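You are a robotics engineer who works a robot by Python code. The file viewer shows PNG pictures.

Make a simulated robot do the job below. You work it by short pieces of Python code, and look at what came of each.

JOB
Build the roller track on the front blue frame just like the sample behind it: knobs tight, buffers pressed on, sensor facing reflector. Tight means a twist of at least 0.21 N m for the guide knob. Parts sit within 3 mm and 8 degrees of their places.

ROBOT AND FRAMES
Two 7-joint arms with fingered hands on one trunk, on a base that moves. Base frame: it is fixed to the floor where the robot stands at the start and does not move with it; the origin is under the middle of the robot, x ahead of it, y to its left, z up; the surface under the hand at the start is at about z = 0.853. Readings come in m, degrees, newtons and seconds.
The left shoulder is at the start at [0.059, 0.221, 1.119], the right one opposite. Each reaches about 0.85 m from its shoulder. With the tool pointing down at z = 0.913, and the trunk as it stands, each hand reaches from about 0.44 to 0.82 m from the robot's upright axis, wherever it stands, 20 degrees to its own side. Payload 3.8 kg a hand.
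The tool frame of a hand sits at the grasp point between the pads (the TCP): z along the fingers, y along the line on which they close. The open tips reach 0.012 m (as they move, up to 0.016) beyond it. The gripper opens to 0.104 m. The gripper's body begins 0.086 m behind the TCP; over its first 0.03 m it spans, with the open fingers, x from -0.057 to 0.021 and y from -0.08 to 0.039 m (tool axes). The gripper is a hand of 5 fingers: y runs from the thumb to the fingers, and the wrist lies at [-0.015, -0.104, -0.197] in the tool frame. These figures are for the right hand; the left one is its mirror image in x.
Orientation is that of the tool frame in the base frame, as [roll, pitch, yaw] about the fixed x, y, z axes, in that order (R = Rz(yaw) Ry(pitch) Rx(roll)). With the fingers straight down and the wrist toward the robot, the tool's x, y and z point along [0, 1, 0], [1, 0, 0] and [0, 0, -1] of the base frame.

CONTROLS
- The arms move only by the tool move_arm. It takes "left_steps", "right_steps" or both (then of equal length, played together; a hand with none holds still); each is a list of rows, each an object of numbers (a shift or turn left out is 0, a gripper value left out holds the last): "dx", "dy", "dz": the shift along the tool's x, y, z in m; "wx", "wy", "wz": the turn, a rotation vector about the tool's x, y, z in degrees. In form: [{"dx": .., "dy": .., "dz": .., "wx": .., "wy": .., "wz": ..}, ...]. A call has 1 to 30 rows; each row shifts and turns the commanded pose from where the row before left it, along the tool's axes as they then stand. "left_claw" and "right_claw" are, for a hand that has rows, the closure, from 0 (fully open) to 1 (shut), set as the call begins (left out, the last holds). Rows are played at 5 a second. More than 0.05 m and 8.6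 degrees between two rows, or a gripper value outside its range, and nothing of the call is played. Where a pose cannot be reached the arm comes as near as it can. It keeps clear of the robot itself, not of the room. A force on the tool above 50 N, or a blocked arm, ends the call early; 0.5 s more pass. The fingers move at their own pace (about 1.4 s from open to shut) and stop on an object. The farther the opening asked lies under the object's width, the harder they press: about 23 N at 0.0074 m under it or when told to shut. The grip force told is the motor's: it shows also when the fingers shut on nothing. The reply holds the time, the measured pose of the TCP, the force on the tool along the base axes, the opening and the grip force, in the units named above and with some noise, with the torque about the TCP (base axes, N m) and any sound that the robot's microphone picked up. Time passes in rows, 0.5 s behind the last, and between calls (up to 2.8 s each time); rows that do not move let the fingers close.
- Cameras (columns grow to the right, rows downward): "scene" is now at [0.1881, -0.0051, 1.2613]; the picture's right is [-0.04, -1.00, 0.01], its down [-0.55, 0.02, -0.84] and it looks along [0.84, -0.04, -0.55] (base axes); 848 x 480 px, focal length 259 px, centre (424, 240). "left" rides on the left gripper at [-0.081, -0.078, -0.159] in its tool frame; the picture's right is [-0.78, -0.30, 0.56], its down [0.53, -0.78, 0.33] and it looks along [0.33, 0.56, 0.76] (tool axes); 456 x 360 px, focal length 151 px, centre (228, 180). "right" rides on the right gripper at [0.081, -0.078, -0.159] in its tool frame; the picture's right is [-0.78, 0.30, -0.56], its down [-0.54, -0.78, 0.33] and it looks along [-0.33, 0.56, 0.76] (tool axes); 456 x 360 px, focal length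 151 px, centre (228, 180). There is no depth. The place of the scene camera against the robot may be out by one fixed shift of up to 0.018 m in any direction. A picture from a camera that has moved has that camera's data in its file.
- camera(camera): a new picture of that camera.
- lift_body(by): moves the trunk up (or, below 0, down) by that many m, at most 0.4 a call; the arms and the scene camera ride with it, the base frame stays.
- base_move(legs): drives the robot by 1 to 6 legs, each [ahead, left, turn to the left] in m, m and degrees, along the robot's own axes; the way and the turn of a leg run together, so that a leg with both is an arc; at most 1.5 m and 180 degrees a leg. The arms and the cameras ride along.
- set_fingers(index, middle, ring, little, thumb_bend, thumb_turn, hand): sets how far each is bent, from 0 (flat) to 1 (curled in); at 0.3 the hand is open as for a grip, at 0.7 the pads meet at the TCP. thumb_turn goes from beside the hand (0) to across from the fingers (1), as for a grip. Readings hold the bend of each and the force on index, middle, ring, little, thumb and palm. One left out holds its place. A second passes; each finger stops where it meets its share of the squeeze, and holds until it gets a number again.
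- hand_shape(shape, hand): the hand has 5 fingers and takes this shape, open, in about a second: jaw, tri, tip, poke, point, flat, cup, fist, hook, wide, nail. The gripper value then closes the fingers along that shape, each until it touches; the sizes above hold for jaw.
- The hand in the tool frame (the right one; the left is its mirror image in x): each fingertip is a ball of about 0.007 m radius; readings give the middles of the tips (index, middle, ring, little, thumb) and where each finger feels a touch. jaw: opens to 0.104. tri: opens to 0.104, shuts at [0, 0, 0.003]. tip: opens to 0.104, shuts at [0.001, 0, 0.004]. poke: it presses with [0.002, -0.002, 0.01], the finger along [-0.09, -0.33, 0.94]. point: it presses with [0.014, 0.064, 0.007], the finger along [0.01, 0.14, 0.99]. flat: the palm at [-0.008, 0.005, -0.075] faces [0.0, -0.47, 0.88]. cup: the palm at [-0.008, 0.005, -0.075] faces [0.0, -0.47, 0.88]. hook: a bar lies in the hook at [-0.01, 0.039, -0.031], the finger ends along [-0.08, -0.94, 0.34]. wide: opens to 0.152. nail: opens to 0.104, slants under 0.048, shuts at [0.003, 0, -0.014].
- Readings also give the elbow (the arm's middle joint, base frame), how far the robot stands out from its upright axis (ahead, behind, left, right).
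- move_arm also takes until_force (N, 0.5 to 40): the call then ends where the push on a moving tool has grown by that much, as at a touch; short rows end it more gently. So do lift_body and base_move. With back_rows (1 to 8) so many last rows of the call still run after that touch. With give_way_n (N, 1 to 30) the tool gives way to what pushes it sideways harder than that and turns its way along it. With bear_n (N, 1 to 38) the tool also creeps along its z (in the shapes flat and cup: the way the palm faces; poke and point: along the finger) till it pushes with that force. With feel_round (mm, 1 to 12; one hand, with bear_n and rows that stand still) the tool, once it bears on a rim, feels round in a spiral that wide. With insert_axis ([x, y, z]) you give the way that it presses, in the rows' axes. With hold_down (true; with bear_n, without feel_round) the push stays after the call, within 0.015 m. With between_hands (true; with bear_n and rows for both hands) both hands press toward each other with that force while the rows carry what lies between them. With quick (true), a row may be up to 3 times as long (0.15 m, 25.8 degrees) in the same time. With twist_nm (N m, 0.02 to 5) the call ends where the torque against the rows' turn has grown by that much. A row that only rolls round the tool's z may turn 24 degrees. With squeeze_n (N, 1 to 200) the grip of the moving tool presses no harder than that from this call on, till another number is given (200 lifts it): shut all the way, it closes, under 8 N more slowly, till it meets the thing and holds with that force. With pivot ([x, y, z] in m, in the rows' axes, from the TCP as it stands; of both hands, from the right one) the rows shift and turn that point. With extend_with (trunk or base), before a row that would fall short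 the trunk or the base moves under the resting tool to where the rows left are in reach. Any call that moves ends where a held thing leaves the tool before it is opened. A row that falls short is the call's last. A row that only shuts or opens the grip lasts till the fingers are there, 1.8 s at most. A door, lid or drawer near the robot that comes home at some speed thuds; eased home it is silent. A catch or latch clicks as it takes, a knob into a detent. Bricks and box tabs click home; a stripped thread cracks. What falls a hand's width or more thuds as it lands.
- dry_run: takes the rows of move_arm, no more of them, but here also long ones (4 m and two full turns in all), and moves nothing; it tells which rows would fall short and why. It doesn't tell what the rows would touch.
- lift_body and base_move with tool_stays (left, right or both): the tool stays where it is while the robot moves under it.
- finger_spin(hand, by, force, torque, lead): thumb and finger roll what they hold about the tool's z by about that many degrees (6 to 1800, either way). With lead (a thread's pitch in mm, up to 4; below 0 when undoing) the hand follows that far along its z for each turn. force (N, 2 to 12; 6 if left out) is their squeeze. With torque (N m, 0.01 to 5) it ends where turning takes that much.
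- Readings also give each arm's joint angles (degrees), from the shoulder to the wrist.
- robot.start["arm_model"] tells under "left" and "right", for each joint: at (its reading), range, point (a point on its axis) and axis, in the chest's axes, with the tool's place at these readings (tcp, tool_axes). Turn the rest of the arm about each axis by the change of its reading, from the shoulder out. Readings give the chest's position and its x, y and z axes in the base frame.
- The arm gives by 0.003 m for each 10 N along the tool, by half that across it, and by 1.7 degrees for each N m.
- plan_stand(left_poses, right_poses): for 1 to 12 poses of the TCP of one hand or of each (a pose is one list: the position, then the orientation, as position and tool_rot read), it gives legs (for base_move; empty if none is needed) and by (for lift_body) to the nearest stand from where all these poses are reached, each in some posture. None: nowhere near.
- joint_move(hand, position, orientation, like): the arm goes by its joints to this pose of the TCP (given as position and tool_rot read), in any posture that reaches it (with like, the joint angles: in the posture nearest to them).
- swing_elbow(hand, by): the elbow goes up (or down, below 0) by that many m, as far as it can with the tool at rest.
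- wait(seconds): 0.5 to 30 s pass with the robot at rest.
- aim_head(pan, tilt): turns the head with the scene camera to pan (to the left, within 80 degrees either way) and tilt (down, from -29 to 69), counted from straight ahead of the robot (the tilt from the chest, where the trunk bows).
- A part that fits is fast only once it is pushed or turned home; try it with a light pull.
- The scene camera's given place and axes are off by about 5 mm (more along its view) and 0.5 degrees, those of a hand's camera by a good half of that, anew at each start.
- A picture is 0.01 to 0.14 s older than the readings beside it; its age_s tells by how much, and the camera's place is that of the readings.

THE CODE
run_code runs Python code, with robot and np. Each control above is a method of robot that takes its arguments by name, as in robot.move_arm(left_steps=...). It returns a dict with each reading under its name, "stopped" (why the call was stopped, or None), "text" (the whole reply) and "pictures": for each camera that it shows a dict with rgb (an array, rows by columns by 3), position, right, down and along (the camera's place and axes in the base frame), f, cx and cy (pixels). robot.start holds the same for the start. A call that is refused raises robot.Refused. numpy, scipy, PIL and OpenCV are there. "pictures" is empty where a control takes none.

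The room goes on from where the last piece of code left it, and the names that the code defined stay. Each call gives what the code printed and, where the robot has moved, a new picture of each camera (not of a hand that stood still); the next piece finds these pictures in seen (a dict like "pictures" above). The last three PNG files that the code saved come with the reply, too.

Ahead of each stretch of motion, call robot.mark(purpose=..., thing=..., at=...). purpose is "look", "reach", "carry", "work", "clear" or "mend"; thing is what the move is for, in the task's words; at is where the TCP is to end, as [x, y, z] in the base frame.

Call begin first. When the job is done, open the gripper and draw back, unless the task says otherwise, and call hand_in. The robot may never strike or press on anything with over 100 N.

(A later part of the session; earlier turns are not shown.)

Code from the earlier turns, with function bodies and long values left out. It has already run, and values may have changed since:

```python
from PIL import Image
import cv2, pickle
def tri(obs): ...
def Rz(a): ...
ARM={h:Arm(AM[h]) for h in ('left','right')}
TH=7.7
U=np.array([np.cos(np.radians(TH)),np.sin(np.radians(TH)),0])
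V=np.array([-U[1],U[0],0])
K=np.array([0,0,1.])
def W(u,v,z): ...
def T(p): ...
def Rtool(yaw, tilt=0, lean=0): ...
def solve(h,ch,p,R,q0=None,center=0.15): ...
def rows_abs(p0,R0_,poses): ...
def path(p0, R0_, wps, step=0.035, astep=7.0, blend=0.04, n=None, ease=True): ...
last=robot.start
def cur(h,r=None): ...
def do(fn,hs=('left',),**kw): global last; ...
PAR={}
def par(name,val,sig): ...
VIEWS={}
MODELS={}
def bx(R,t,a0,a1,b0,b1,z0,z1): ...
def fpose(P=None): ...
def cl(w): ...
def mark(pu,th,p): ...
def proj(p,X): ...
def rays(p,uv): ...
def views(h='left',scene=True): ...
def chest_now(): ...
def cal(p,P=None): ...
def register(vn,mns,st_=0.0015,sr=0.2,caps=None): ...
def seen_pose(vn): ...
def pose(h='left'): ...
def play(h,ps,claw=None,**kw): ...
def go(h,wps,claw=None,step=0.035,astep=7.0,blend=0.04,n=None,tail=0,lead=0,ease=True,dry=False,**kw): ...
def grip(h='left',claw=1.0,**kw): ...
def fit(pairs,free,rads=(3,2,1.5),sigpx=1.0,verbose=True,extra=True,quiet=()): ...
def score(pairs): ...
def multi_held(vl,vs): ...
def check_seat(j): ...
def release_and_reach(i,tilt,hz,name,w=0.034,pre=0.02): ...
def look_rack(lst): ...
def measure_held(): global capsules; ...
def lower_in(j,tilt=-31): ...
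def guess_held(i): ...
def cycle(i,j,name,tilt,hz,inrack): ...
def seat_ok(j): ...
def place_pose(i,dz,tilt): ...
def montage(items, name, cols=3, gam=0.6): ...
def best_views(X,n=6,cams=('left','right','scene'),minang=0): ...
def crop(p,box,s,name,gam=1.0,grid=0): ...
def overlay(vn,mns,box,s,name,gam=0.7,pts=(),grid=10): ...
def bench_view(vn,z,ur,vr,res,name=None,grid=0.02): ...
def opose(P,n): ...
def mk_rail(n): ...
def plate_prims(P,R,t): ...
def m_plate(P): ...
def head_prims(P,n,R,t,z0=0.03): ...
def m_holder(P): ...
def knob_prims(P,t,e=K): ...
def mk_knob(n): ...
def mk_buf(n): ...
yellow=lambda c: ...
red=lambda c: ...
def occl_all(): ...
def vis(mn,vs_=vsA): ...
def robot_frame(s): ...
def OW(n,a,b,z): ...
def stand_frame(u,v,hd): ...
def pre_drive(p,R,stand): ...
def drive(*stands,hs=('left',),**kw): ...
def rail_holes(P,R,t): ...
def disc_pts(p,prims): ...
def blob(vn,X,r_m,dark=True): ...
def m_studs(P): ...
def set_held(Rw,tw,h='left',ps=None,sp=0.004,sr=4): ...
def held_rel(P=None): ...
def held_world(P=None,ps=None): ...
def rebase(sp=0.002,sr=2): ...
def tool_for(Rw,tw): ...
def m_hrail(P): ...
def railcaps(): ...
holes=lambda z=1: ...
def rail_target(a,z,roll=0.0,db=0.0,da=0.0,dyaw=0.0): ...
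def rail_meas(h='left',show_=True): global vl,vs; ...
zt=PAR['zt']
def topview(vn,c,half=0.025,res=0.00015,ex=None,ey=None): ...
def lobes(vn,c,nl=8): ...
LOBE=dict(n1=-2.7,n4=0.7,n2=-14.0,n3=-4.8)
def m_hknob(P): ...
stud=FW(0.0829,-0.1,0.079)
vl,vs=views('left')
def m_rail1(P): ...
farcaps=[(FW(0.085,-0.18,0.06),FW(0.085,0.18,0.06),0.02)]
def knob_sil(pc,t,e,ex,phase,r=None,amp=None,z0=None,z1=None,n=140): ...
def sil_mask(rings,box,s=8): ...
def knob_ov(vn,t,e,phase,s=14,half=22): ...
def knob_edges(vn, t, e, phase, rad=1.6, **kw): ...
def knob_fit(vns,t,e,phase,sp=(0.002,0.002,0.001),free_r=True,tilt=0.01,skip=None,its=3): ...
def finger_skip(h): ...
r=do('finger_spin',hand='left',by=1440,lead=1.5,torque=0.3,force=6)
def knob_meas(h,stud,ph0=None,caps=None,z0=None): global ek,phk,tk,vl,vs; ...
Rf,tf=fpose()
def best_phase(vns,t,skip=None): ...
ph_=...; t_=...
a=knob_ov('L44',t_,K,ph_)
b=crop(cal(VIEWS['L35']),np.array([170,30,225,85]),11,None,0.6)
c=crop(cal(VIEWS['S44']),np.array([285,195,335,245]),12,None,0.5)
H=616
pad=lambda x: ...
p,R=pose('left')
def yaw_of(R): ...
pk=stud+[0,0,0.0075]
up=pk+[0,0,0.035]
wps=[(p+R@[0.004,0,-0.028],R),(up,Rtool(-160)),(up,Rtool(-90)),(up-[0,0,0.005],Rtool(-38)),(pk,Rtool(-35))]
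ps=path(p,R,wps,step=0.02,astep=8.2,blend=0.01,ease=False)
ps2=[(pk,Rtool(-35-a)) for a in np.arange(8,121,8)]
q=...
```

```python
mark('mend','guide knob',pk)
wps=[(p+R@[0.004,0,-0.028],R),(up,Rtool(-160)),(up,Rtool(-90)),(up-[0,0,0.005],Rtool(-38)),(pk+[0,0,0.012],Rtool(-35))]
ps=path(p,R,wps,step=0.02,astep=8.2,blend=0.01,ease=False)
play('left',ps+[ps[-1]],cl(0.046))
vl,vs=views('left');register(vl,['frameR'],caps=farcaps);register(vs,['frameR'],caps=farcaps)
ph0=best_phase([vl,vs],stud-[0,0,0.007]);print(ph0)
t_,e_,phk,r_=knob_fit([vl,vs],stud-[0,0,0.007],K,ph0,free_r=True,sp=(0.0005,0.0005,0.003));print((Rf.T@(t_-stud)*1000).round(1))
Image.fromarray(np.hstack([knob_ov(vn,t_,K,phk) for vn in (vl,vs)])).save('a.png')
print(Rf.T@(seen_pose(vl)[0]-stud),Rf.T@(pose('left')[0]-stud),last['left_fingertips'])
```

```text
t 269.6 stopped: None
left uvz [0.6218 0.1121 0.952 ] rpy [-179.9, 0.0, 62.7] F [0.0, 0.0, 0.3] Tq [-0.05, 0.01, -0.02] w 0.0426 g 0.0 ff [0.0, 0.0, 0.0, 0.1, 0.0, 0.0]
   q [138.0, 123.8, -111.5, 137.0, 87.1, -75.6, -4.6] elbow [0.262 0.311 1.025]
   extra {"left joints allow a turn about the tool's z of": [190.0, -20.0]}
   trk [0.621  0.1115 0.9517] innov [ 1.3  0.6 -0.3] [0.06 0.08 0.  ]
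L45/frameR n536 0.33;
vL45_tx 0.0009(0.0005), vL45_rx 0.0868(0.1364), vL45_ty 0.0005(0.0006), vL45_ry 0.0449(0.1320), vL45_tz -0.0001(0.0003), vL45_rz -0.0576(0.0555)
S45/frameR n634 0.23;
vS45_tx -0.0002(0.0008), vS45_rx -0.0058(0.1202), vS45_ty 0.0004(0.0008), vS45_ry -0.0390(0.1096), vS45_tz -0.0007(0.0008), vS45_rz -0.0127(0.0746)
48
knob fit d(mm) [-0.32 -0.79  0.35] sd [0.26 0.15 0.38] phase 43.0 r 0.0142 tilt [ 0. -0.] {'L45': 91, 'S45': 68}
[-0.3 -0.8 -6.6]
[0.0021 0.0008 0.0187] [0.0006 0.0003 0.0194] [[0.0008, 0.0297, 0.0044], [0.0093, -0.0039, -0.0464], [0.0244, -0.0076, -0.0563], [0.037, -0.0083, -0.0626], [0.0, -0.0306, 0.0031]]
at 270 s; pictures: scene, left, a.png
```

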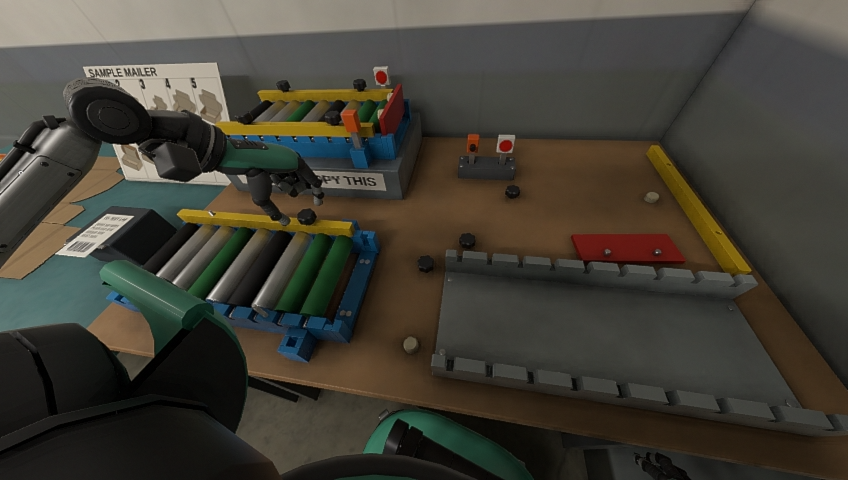

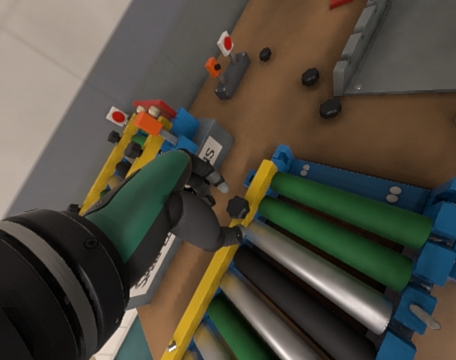

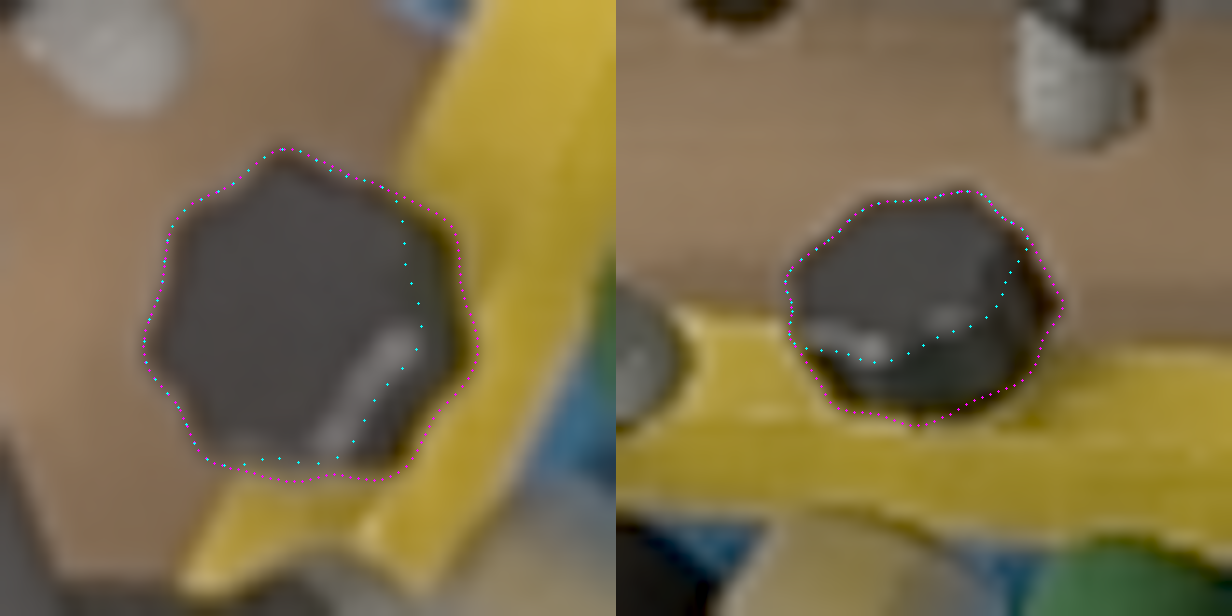

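```python
p,R=pose('left')
axis=stud+Rf@[-0.0003,-0.0005,0]
pk=p.copy();pk[:2]=axis[:2]-0.5*(seen_pose(vl)[0]-p)[:2];pk[2]=stud[2]+0.0078
play('left',path(p,R,[(pk,R)],n=2))
mark('work','guide knob',pk)
grip('left',1.0,squeeze_n=22);print(last['left_touch'],last['left_mean force'])
p,R=pose('left')
ps=[(p+[0,0,-0.0012*a/360],Rz(-a)@R) for a in np.arange(5,101,5)]
r=play('left',ps,twist_nm=0.3);print(r['left_fingertips'],r['left_touch'],yaw_of(cur('left')[1]))
vl,vs=views('left');register(vl,['frameR'],caps=farcaps);register(vs,['frameR'],caps=farcaps)
sk=finger_skip('left');ph0=best_phase([vl,vs],stud-[0,0,0.007],sk);print(ph0)
t_,e_,phk,r_=knob_fit([vl,vs],stud-[0,0,0.007],K,ph0,free_r=True,sp=(0.0005,0.0005,0.003),skip=sk);print((Rf.T@(t_-stud)*1000).round(1))
Image.fromarray(np.hstack([knob_ov(vn,t_,K,phk) for vn in (vl,vs)])).save('a.png')
```

```text
t 270.5 stopped: None
left uvz [0.6194 0.1105 0.9403] rpy [180.0, -0.1, 62.5] F [0.2, -0.6, -0.6] Tq [-0.03, -0.02, -0.01] w 0.0426 g 0.1 ff [0.1, 0.0, 0.1, 0.1, 0.1, 0.0]
   q [136.7, 124.8, -112.8, 137.6, 85.7, -73.8, -5.4] elbow [0.258 0.31  1.027]
   extra {"left joints allow a turn about the tool's z of": [190.0, -10.0]}
   trk [0.6194 0.1106 0.9401] innov [ 0.1  0.5 -0.3] [ 0.07 -0.08 -0.22]
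t 272.2 stopped: None
left uvz [0.6213 0.1106 0.9401] rpy [179.9, -0.2, 62.7] F [2.7, 0.0, 0.0] Tq [-0.01, -0.07, 0.02] w 0.0187 g 22.0 ff [23.5, 0.0, 0.0, 0.0, 21.2, 0.0]
   q [136.7, 124.8, -112.8, 137.6, 85.6, -73.6, -5.3] elbow [0.258 0.31  1.027]
   extra {'left_mean force': [1.4, -0.13, 0.24], 'left_touch': [[-0.0013, 0.0153, 0.0054], None, None, None, [-0.0001, -0.0135, 0.0029]], 'right_mean force': [-0.01, -0.13, -0.12], "left joints allow a turn about the tool's z of": [190.0, -10.0]}
   trk [0.6198 0.1107 0.9401] innov [ 1.6  0.5 -0.2] [ 0.05 -0.19  0.04]
   tips [[0.0001, 0.0176, 0.0055], [0.0081, -0.0042, -0.0532], [0.0236, -0.0073, -0.0611], [0.0365, -0.0082, -0.0661], [-0.0015, -0.0185, 0.0029]]
[[-0.0013, 0.0153, 0.0054], None, None, None, [-0.0001, -0.0135, 0.0029]] [1.4, -0.13, 0.24]
t 278.2 stopped: None
left uvz [0.6141 0.1099 0.9389] rpy [179.4, 0.1, -37.4] F [-18.4, -2.9, 0.1] Tq [-0.1, 0.02, 0.06] w 0.0154 g 21.4 ff [17.3, 0.0, 0.0, 0.0, 14.7, 0.1]
   q [135.8, 90.1, -123.7, 105.9, 127.4, -101.2, -100.7] elbow [0.403 0.309 1.12 ]
   extra {'left_touch': [[0.0001, 0.0092, 0.0035], None, None, None, [-0.008, -0.0071, -0.0003]], "left joints allow a turn about the tool's z of": [90.0, -110.0]}
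   trk [0.6197 0.1107 0.9397] innov [-5.4 -0.5 -1.1] [-0.3   0.55 -0.07]
[[-0.001, 0.0123, 0.0026], [0.0089, -0.0019, -0.0584], [0.0256, -0.0046, -0.0651], [0.0369, -0.0062, -0.0697], [-0.014, -0.0025, -0.0026]] [[0.0001, 0.0092, 0.0035], None, None, None, [-0.008, -0.0071, -0.0003]] -135.09895276469956
L46/frameR n349 0.21;
vL46_tx -0.0012(0.0007), vL46_rx -0.0463(0.1238), vL46_ty -0.0002(0.0007), vL46_ry 0.1575(0.1566), vL46_tz 0.0014(0.0006), vL46_rz -0.0024(0.0995)
S46/frameR n653 0.22;
vS46_tx -0.0001(0.0008), vS46_rx 0.0062(0.1155), vS46_ty 0.0003(0.0008), vS46_ry -0.0422(0.1104), vS46_tz -0.0008(0.0008), vS46_rz -0.0092(0.0696)
28
knob fit d(mm) [-0.24 -0.57  0.01] sd [0.3  0.25 0.33] phase 27.9 r 0.0145 tilt [ 0. -0.] {'L46': 31, 'S46': 35}
[-0.2 -0.6 -7. ]
at 278 s; pictures: scene, left, a.png
```

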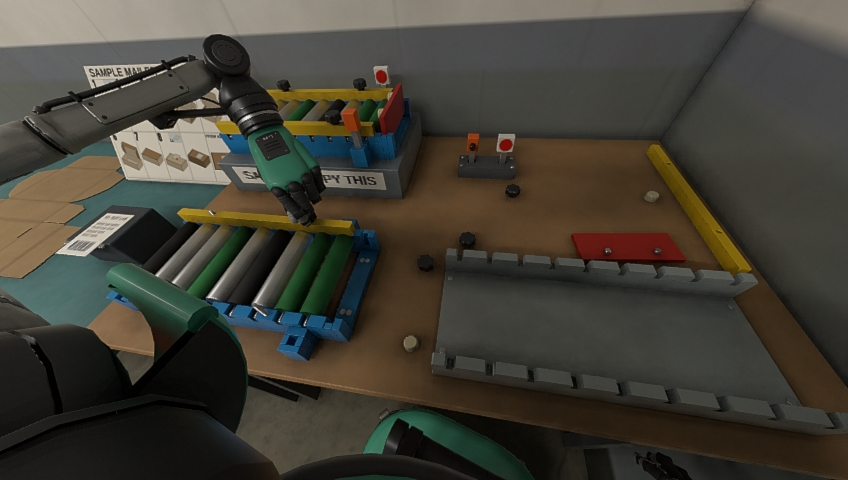

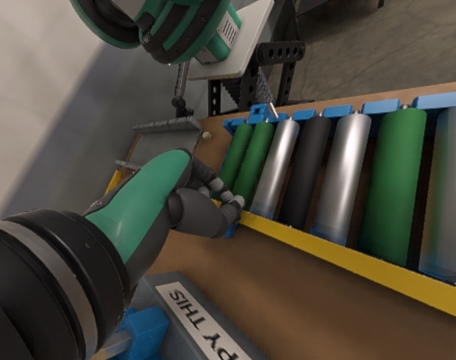

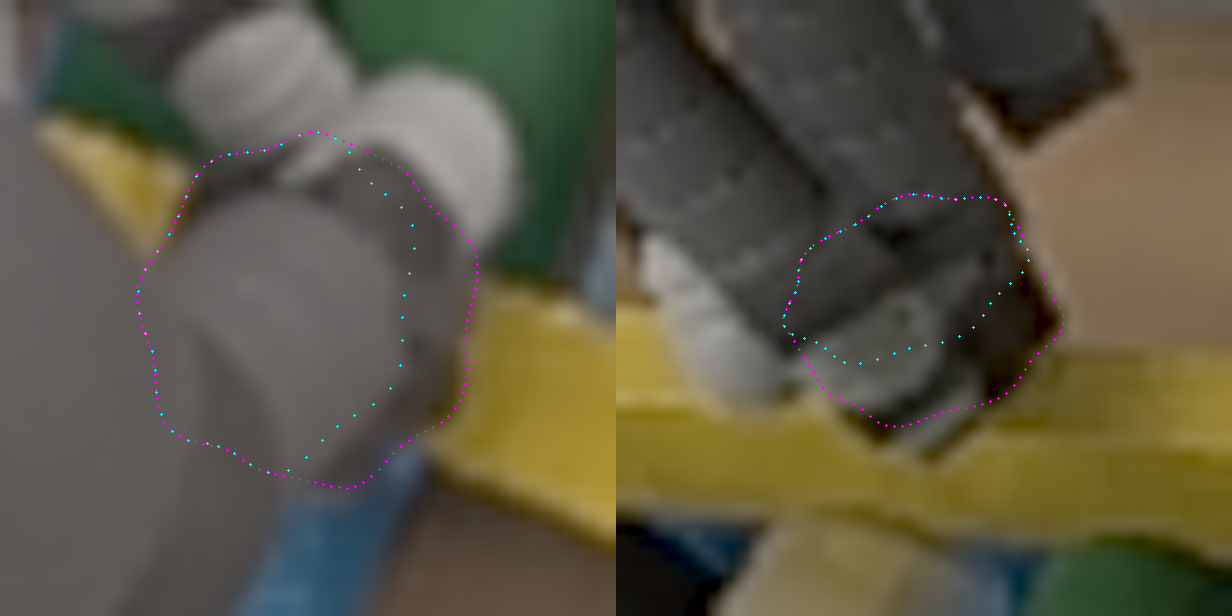

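```python
print([k for k in PAR if k.startswith('s')], list(MODELS))
pS=cal(VIEWS['S38']);pL=cal(VIEWS['L35'])
X=tri([(pS,332.0,116.0),(pL,206.0,67.5)]) if False else None
def tri2(obs):
    A=np.zeros((3,3));b=np.zeros(3)
    for pc,x,y in obs:
        d=rays(pc,np.array([[x,y]],float))[0];M=np.eye(3)-np.outer(d,d);A+=M;b+=M@pc['position']
    return np.linalg.solve(A,b)
Xk=tri2([(cal(VIEWS['S35']),331.7,116.0),(pL,206.0,67.5)]);print(T(Xk),Xk[2]-zt)
its=[]
for vn in VIEWS:
    pc=cal(VIEWS[vn]);d=Xk-pc['position'];uv=proj(pc,Xk)[0];H,Wd=VIEWS[vn]['rgb'].shape[:2]
    if d@pc['along']>0 and 20<uv[0]<Wd-20 and 20<uv[1]<H-20 and not VIEWS[vn]['mask'][int(uv[1]),int(uv[0])]:
        its.append((vn,round(float(pc['f']/(d@pc['along'])),0),round(float(-d[2]/np.linalg.norm(d)),2)))
its=sorted(its,key=lambda x:-x[1]);print(its[:20])
ims=[]
for vn,_,_ in its[:8]:
    pc=cal(VIEWS[vn]);c=proj(pc,Xk)[0];box=np.array([c[0]-20,c[1]-20,c[0]+20,c[1]+20]).astype(int);a=crop(pc,box,11,None,0.6);cv2.putText(a,vn,(5,20),0,0.6,(255,255,0),1);ims.append(a[:440,:440])
Image.fromarray(np.vstack([np.hstack(ims[:4]),np.hstack(ims[4:])])).save('a.png')
```

```text
['scene_tx', 'scene_rx', 'scene_ty', 'scene_ry', 'scene_tz', 'scene_rz', 'scene_sx', 'scene_sy', 'scene_sz', 'scene_f', 'scene_k1', 'scene_cx', 'scene_cy', 's_u', 's_v', 's_yaw', 's_a', 's_b', 's_z0', 's_z1', 's_p'] ['frame', 'studs', 'rack', 'held', 'rack8', 'frameR', 'rackN', 'frame0', 'rack7', 'g1', 'g2', 'plate', 'holder', 'n1', 'n2', 'n3', 'n4', 'b1', 'b2', 'hrail', 'hknob', 'rail1']
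[0.8101 0.1116 1.0195] 0.16609154977206564
[('L38', 721.0, 0.19), ('L37', 679.0, 0.25), ('L36', 658.0, 0.29), ('L35', 646.0, 0.35), ('S37', 517.0, 0.38), ('S35', 516.0, 0.38), ('S36', 516.0, 0.38), ('S38', 516.0, 0.38), ('S41', 516.0, 0.38), ('S42', 516.0, 0.38), ('S43', 516.0, 0.38), ('S45', 514.0, 0.38), ('S46', 513.0, 0.38), ('S21', 467.0, 0.32), ('S22', 466.0, 0.32), ('S23', 466.0, 0.32), ('S24', 466.0, 0.32), ('S25', 466.0, 0.32), ('S16', 464.0, 0.32), ('S17', 464.0, 0.32)]
at 278 s; pictures: a.png
```

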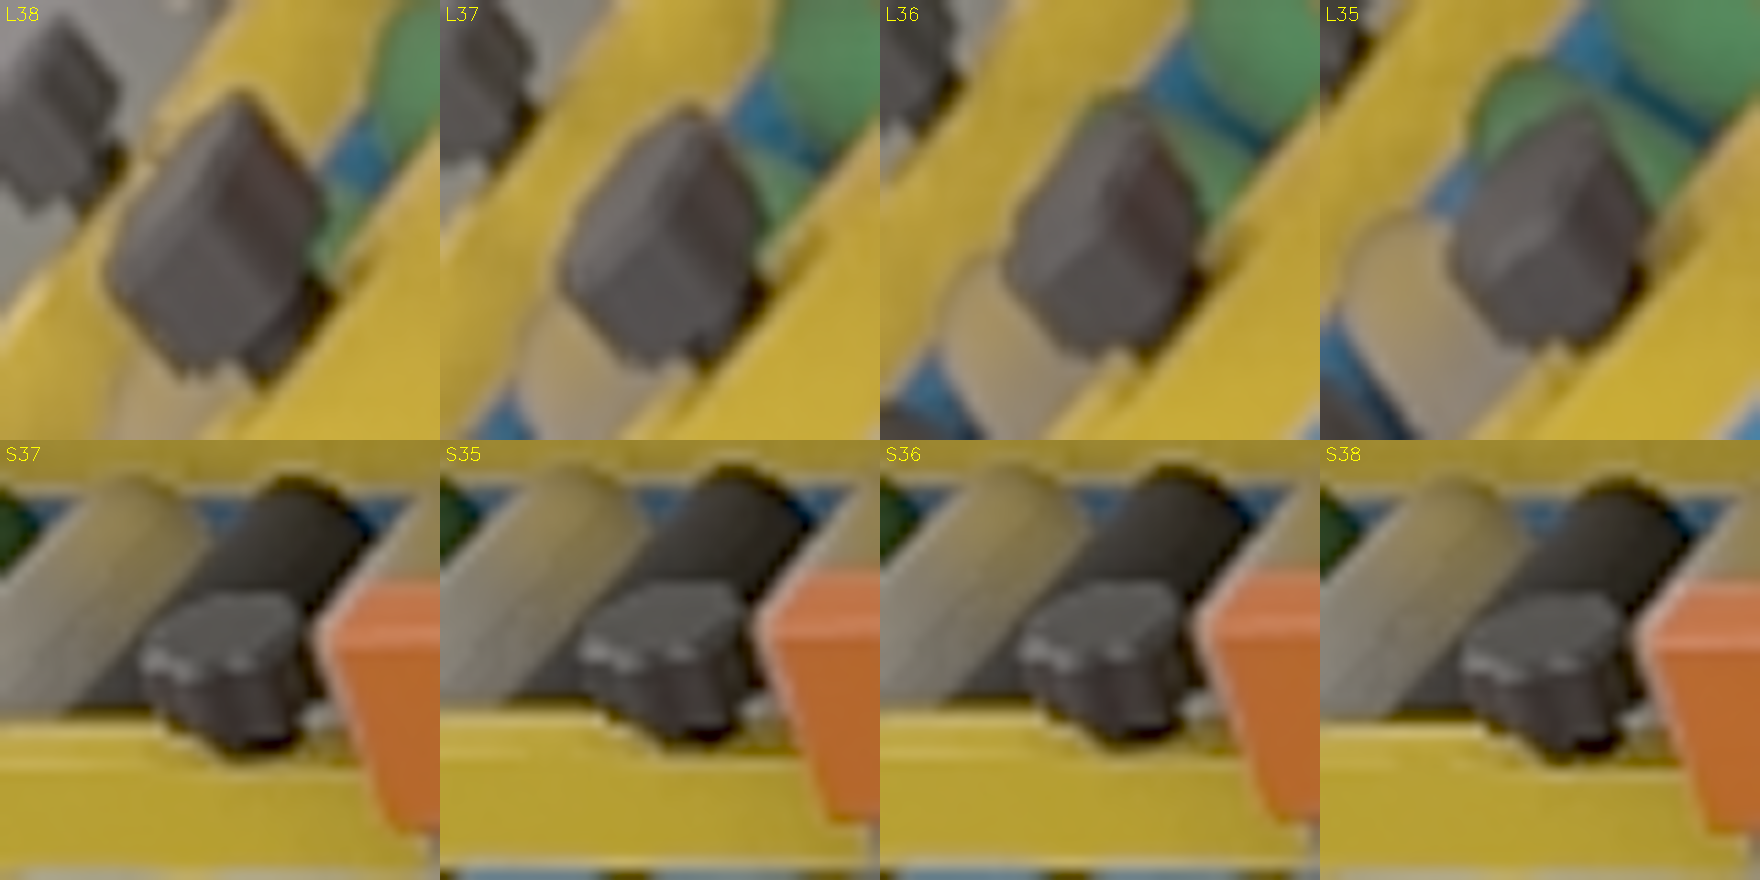

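```python
par('sr_u',0.810,0.005);par('sr_v',0.2116,0.005);par('sr_z',0.156,0.004);par('sr_yaw',0.56,1.0)
def m_srail(P):
    Rr=Rz(TH+P['sr_yaw']);return [bx(Rr,W(P['sr_u'],P['sr_v'],P['zt']+P['sr_z']-P['g_h']/2),-P['g_w'],P['g_w'],-P['g_l'],P['g_l'],-P['g_h']/2,P['g_h']/2)]
MODELS['srail']=(m_srail,MODELS['hrail'][1])
vv=['L35','L36','L37','L38','S35','S36','S37','S38','S45']
fit([(v,'srail') for v in vv],['sr_*'],rads=(5,3,2,1.5))
kc=W(PAR['sr_u'],PAR['sr_v'],zt+PAR['sr_z'])-Rz(TH+PAR['sr_yaw'])[:,1]*0.1
ph0=best_phase(['L38','L37','L36'],kc);print(ph0)
t2,e2,ph2,r2=knob_fit(['L38','L37','L36','L35'],kc,K,ph0,free_r=True,sp=(0.0005,0.0005,0.003));print(T(t2-kc)*1000)
Image.fromarray(np.hstack([knob_ov(vn,t2,K,ph2) for vn in ('L38','L36','S38')])).save('a.png')
overlay('L38',['srail'],np.array([100,0,260,170]),7,'b.png')
```

```text
L35/srail n148 0.27; L36/srail n143 0.37; L37/srail n146 0.60; L38/srail n158 0.18; S35/srail n209 0.30; S36/srail n220 0.26; S37/srail n231 0.24; S38/srail n226 0.19; S45/srail n122 0.14;
sr_u 0.8095(0.0005), sr_v 0.2139(0.0004), sr_z 0.1521(0.0002), sr_yaw 0.3891(0.0876)
16
knob fit d(mm) [ 0.05 -0.68  1.69] sd [0.5  0.11 0.19] phase 14.2 r 0.0143 tilt [ 0. -0.] {'L38': 64, 'L37': 68, 'L36': 55, 'L35': 51}
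[ 0.0542 -0.6813  1.6853]
at 278 s; pictures: a.png, b.png
```

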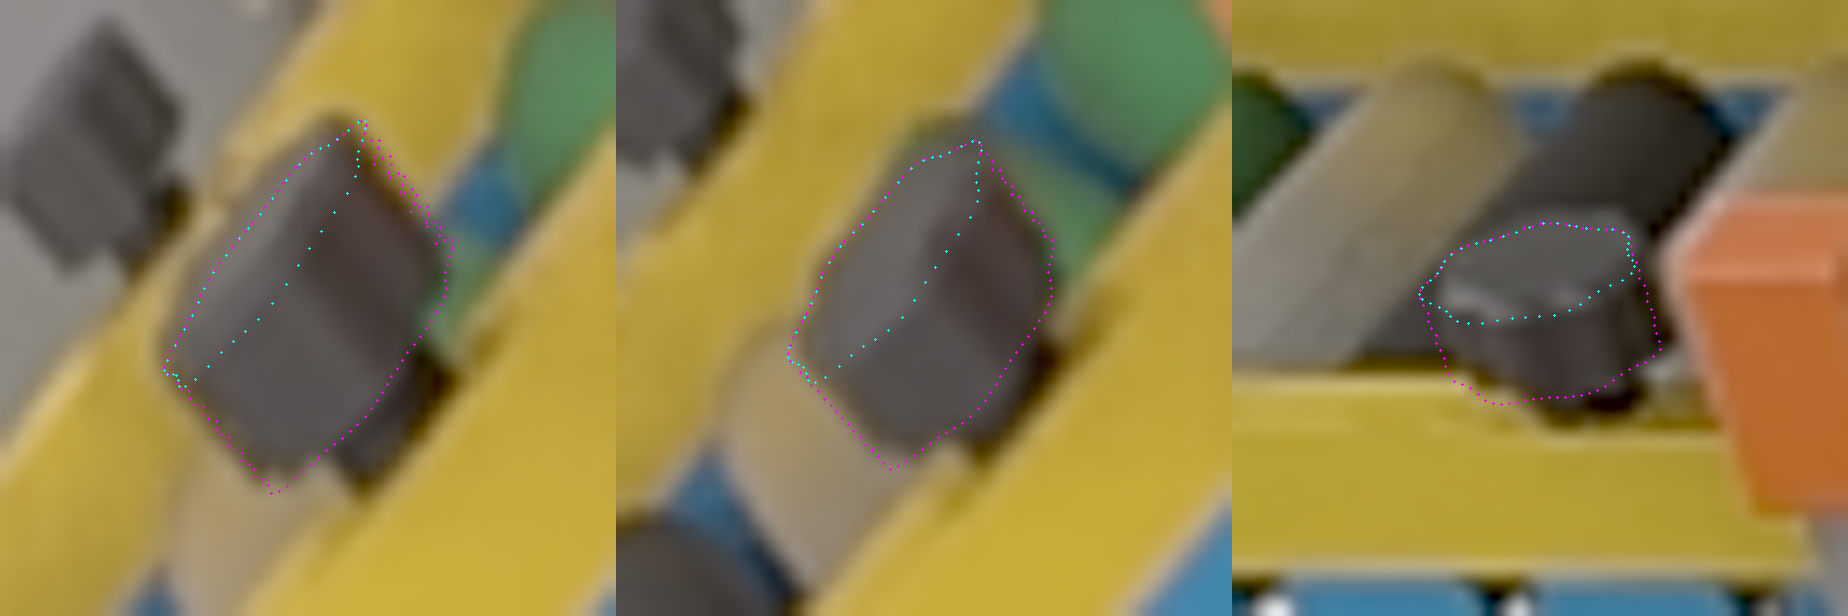

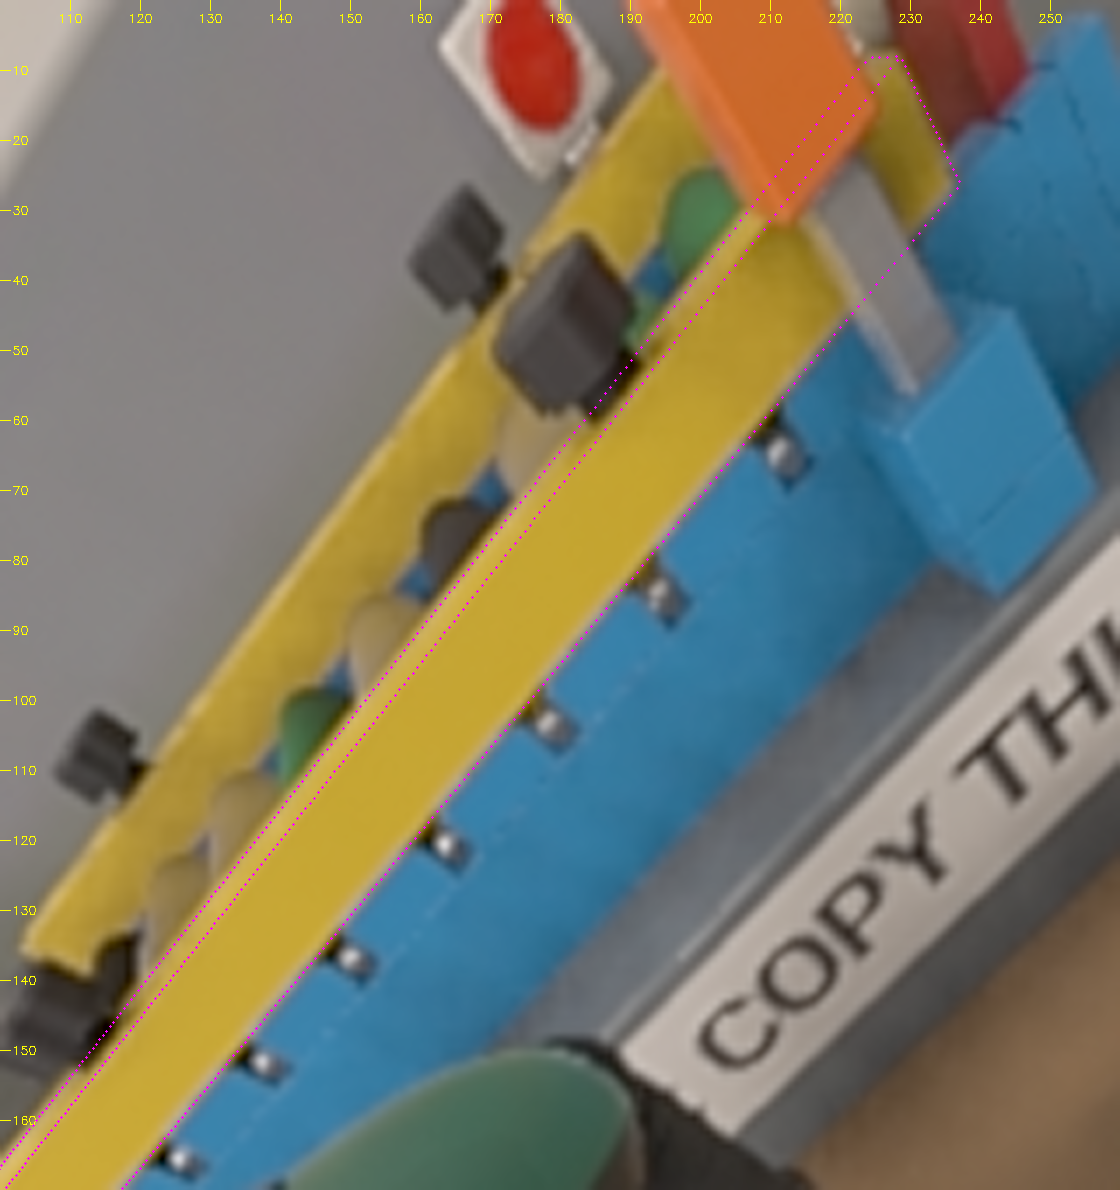

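```python
print([k for k in robot.camera(camera='left').keys()])
p,R=pose('left');print(T(p),yaw_of(R))
mark('mend','guide knob',pk)
ps=[(p,R)]*2+path(p,R,[(p+[0,0,0.024],R),(p+[0,0,0.024],Rtool(-55))],step=0.012,astep=8.4,blend=0.008,ease=False)
play('left',ps,cl(0.05))
def kn_look(h,stud,caps=None,z=-0.007):
    global vl,vs,phk,t_
    caps=caps or farcaps;Rf,tf=fpose()
    vl,vs=views(h);register(vl,['frameR'],caps=caps);register(vs,['frameR'],caps=caps)
    sk=finger_skip(h);ph0=best_phase([vl,vs],stud+[0,0,z],sk)
    t_,e_,phk,r_=knob_fit([vl,vs],stud+[0,0,z],K,ph0,free_r=True,sp=(0.0005,0.0005,0.003),skip=sk);print('knob',(Rf.T@(t_-stud)*1000).round(1),'phase',round(phk%51.43,1))
    Image.fromarray(np.hstack([knob_ov(vn,t_,K,phk) for vn in (vl,vs)])).save('a.png')
kn_look('left',stud)
```

```text
['stopped', 'text', 'taken', 'pictures']
[0.6197 0.1107 0.9397] -135.02832411350957
t 283.6 stopped: None
left uvz [0.6202 0.1106 0.9639] rpy [-180.0, 0.0, 42.8] F [0.3, 0.4, -0.1] Tq [0.0, 0.03, -0.02] w 0.0531 g 0.1 ff [0.0, 0.1, 0.0, 0.0, 0.0, 0.1]
   q [137.3, 118.6, -109.8, 129.4, 102.0, -78.3, -26.3] elbow [0.286 0.315 1.044]
   extra {"left joints allow a turn about the tool's z of": [170.0, -40.0]}
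   trk [0.6199 0.1107 0.9636] innov [ 0.7  0.1 -0.3] [0.  0.  0.1]
L47/frameR n724 0.41;
vL47_tx 0.0001(0.0005), vL47_rx 0.1400(0.1192), vL47_ty -0.0007(0.0005), vL47_ry 0.0924(0.1250), vL47_tz -0.0003(0.0003), vL47_rz -0.1115(0.0540)
S47/frameR n652 0.25;
vS47_tx -0.0006(0.0008), vS47_rx -0.0419(0.1210), vS47_ty 0.0007(0.0009), vS47_ry -0.0512(0.1089), vS47_tz -0.0006(0.0008), vS47_rz -0.0065(0.0726)
knob fit d(mm) [-0.51 -0.72  0.45] sd [0.22 0.13 0.31] phase 29.2 r 0.0142 tilt [ 0. -0.] {'L47': 87, 'S47': 68}
knob [-0.5 -0.7 -6.6] phase 29.2
at 284 s; pictures: scene, left, a.png
```

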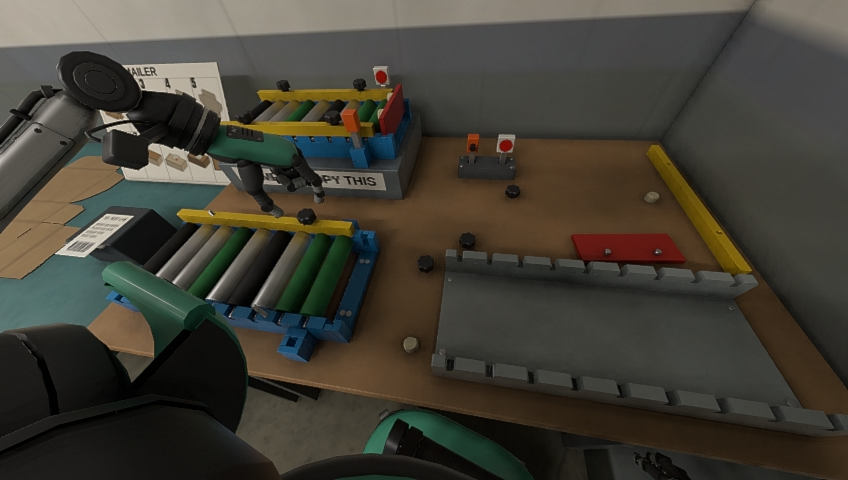

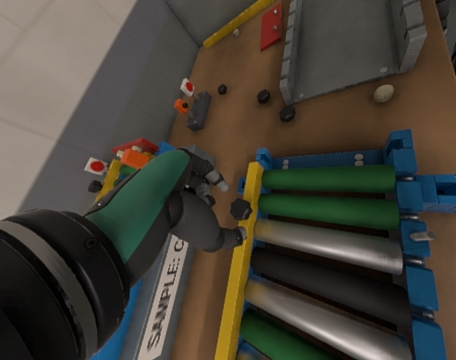

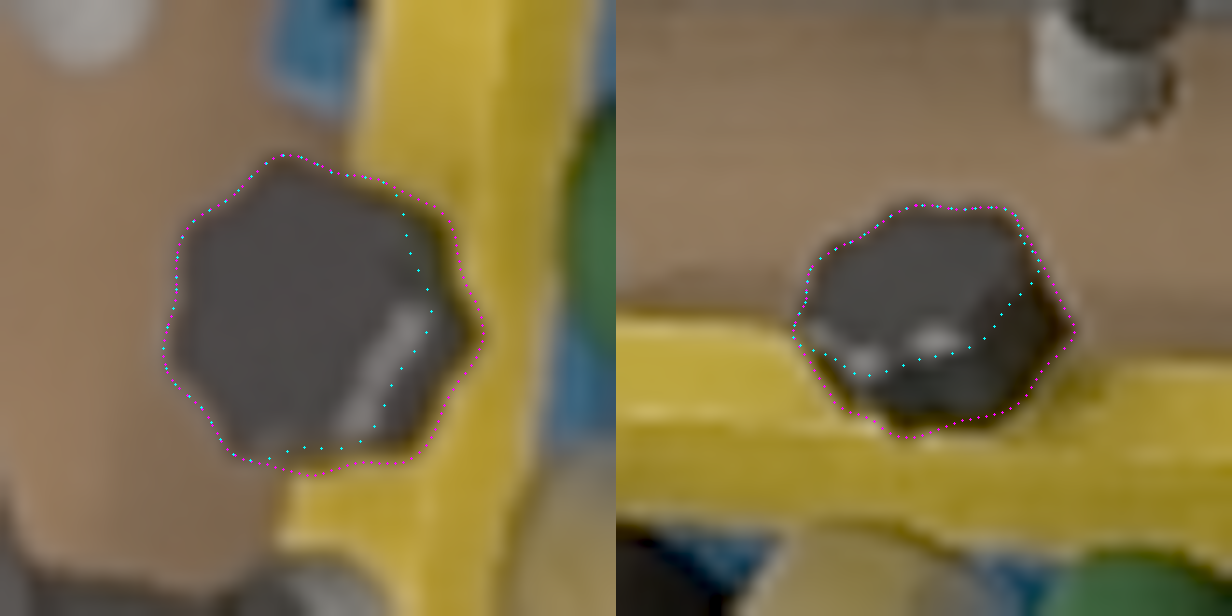

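```python
do('hand_shape',shape='tri',hand='left');print(last['left_fingertips'],last['left_bend'])
p,R=pose('left')
axis=stud+Rf@[-0.0004,-0.0006,0]
pk=axis+[0,0,0.0085]
go('left',[(pk,R)],claw=cl(0.044),n=4,tail=1);print(last['left_fingertips'],last['left_bend'])
```

```text
t 284.5 stopped: None
left uvz [0.62   0.1106 0.964 ] rpy [179.9, 0.0, 42.7] F [0.0, 0.5, 0.2] Tq [0.01, 0.01, 0.01] w 0.0976 g 0.0 ff [0.2, 0.0, 0.1, 0.1, 0.0, 0.0]
   q [137.3, 118.6, -109.8, 129.4, 102.0, -78.3, -26.4] elbow [0.286 0.315 1.044]
[[-0.0081, 0.0571, 0.0037], [0.0087, 0.0543, 0.0051], [0.0251, -0.007, -0.0547], [0.0366, -0.0081, -0.0616], [0.0002, -0.059, 0.0015]] [0.31, 0.32, 0.95, 0.96, 0.33, 0.98]
t 286.0 stopped: None
left uvz [0.6203 0.1095 0.9402] rpy [179.9, 0.0, 42.7] F [-0.1, -0.3, -0.2] Tq [-0.01, -0.03, 0.0] w 0.0432 g 0.1 ff [0.1, 0.0, 0.0, 0.0, 0.0, 0.0]
   q [135.1, 119.9, -112.3, 129.8, 100.1, -74.8, -28.3] elbow [0.276 0.316 1.044]
   extra {"left joints allow a turn about the tool's z of": [170.0, -30.0]}
   trk [0.6201 0.1105 0.9408] innov [ 0.7 -0.4 -0.2] [-0.07 -0.06 -0.02]
[[-0.009, 0.0301, 0.0032], [0.0089, 0.0281, 0.0045], [0.0251, -0.007, -0.0547], [0.0366, -0.0081, -0.0616], [0.0002, -0.0299, 0.003]] [0.53, 0.54, 0.95, 0.96, 0.52, 1.0]
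at 286 s; pictures: scene, left
```

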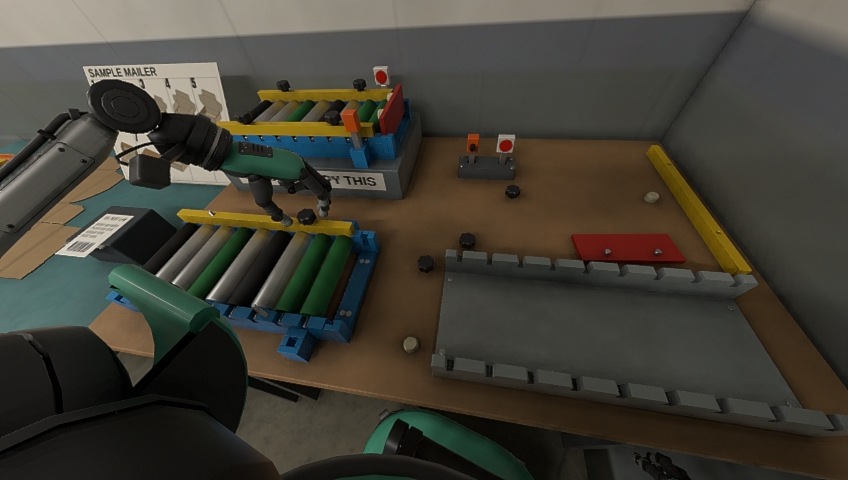

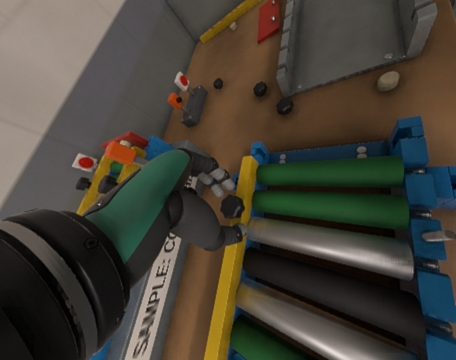

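```python
mark('work','guide knob',pk)
grip('left',1.0,squeeze_n=200);print(last['left_touch'],last['left_mean force'])
def axis_torque(h,axis):
    p=np.array(last[h+'_position']);F=np.array(last[h+'_force']);Tq=np.array(last[h+'_ft_torque'])
    return round(float((Tq+np.cross(p-axis,F))[2]),3)
def twist(h,axis,ang,stepd=3,nm=0.28):
    p,R=pose(h);y0=yaw_of(cur(h)[1])
    ps=[(axis+Rz(-a)@(p-axis),Rz(-a)@R) for a in np.arange(stepd,ang+0.1,stepd)]
    r=play(h,ps,twist_nm=nm);print('   tips',r[h+'_fingertips'],'turned',round(y0-yaw_of(cur(h)[1]),1),'axis torque',axis_torque(h,axis));return r
print(axis_torque('left',axis))
r=twist('left',axis,18)
```

```text
t 287.3 stopped: None
left uvz [0.6204 0.1095 0.9401] rpy [-180.0, 0.0, 42.7] F [0.9, 0.1, 0.0] Tq [0.0, 0.03, 0.04] w 0.0228 g 22.5 ff [8.4, 7.7, 0.0, 0.0, 15.0, 0.0]
   q [135.1, 119.9, -112.3, 129.8, 100.0, -74.8, -28.3] elbow [0.276 0.316 1.044]
   extra {'left_mean force': [0.44, -0.3, 0.11], 'left_touch': [[-0.0074, 0.0134, 0.0039], [0.0061, 0.0142, 0.0037], None, None, [0.0, -0.0143, 0.0026]], 'right_mean force': [-0.04, -0.14, -0.04], "left joints allow a turn about the tool's z of": [170.0, -30.0]}
   trk [0.6202 0.1104 0.9408] innov [ 0.7 -0.3 -0.2] [ 0.02  0.01 -0.02]
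   tips [[-0.0091, 0.0186, 0.0042], [0.0093, 0.0178, 0.0031], [0.0249, -0.0065, -0.0572], [0.0359, -0.008, -0.0634], [-0.0012, -0.0185, 0.0033]]
[[-0.0074, 0.0134, 0.0039], [0.0061, 0.0142, 0.0037], None, None, [0.0, -0.0143, 0.0026]] [0.44, -0.3, 0.11]
0.041
t 289.4 stopped: None
left uvz [0.6222 0.1104 0.9415] rpy [179.8, -0.1, 25.4] F [4.9, 1.0, 0.4] Tq [-0.03, -0.03, 0.31] w 0.0193 g 22.7 ff [12.4, 14.5, 0.0, 0.0, 20.3, 0.1]
   q [136.6, 114.4, -114.5, 122.9, 109.7, -79.8, -46.2] elbow [0.305 0.323 1.052]
   extra {'left_touch': [[-0.0072, 0.014, 0.0048], [0.007, 0.0129, 0.003], None, None, [-0.0026, -0.0135, 0.0028]], "left joints allow a turn about the tool's z of": [150.0, -50.0]}
   trk [0.6203 0.1104 0.9408] innov [ 2.   0.7 -0.1] [-0.13 -0.15  0.67]
   tips [[-0.0091, 0.0186, 0.0042], [0.01, 0.0154, 0.0042], [0.0251, -0.0039, -0.0667], [0.0369, -0.0051, -0.0697], [-0.0031, -0.0183, 0.0017]] turned 17.3 axis torque 0.311
at 289 s; pictures: scene, left
```

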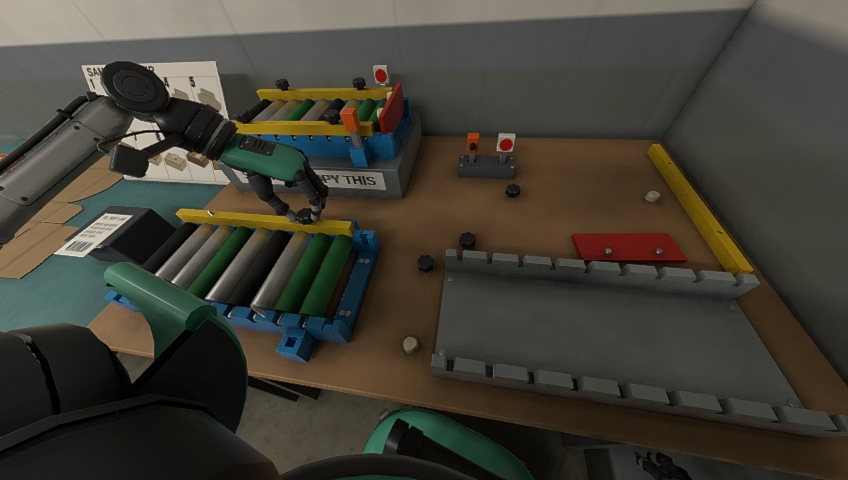

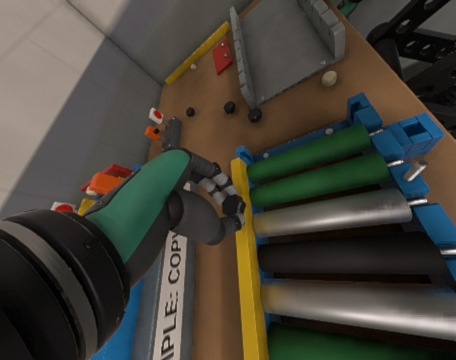

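```python
do('wait',seconds=0.5);print('axis torque',axis_torque('left',axis),last['left_mean force'])
p,R=pose('left')
Rk=Rtool(-76.4);ck=W(PAR['n4_u'],PAR['n4_v'],zt+0.062)
wps=[(p+[0,0,0.035],R),(W(0.70,-0.10,p[2]+0.03),Rk),(ck,Rk)]
mark('clear','guide knob',p+[0,0,0.035])
ps=[(p,R)]*2+path(p,R,wps,step=0.045,astep=7.5,blend=0.03)
t=robot.dry_run(left_steps=rows_abs(p,R,ps))['text'];print(len(ps),t)
if 'every row' in t:
    play('left',ps,cl(0.046))
    mark('reach','guide knob',W(PAR['n4_u'],PAR['n4_v'],zt+0.0155))
    do('hand_shape',shape='tip',hand='left')
    vl,vs=views('left')
    t_,e_,phk,r_=knob_fit([vl,vs],W(PAR['n4_u'],PAR['n4_v'],zt+0.001),K,LOBE['n4'],free_r=True,sp=(0.002,0.002,0.0003))
    Image.fromarray(np.hstack([knob_ov(vn,t_,K,phk) for vn in (vl,vs)])).save('a.png')
    overlay(vs,[],np.array([380,60,620,240]),6,'b.png')
```

```text
t 289.9 stopped: None
left uvz [0.6222 0.1105 0.9415] rpy [179.8, -0.1, 25.4] F [4.3, 0.6, 0.8] Tq [-0.02, -0.02, 0.3] w 0.0192 g 23.0 ff [12.6, 14.7, 0.0, 0.1, 20.8, 0.0]
   q [136.6, 114.5, -114.5, 122.9, 109.7, -79.8, -46.2] elbow [0.305 0.323 1.052]
   extra {'left_mean force': [4.78, 0.93, -0.09], 'left_touch': [[-0.0073, 0.0155, 0.0047], [0.0061, 0.0133, 0.0035], None, None, [-0.0022, -0.0141, 0.0026]], 'right_mean force': [-0.06, -0.04, -0.17]}
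axis torque 0.3 [4.78, 0.93, -0.09]
15 every row is in reach
left fingertips at the last pose, as now bent (base frame): [[0.83, -0.165, 0.911], [0.847, -0.157, 0.911], [0.854, -0.133, 0.981], [0.864, -0.127, 0.985], [0.823, -0.129, 0.912]]
t 295.2 stopped: None
left uvz [ 0.8041 -0.2563  0.9137] rpy [-179.9, 0.3, 21.1] F [0.4, -0.5, -0.1] Tq [-0.01, 0.0, -0.02] w 0.0469 g 0.1 ff [0.1, 0.0, 0.0, 0.0, 0.0, 0.1]
   q [114.2, 31.2, -113.0, 76.2, 124.4, -44.9, -30.9] elbow [0.586 0.097 1.171]
   extra {"left joints allow a turn about the tool's z of": [50.0, -160.0]}
   trk [ 0.8049 -0.2557  0.9144] innov [-2.2 -0.8 -1.8] [ 0.03  0.32 -0.2 ]
t 296.1 stopped: None
left uvz [ 0.8043 -0.2558  0.9138] rpy [-180.0, 0.2, 21.2] F [-0.2, 0.0, 0.6] Tq [-0.02, -0.02, -0.03] w 0.0988 g 0.2 ff [0.0, 0.0, 0.1, 0.0, 0.0, 0.1]
   q [114.3, 31.4, -113.1, 76.4, 124.3, -44.6, -30.8] elbow [0.584 0.097 1.171]
knob fit d(mm) [-1.3   0.85 -0.22] sd [0.28 0.18 0.41] phase -3.7 r 0.0143 tilt [-0. -0.] {'L48': 82, 'S48': 57}
at 296 s; pictures: scene, left, a.png, b.png
```

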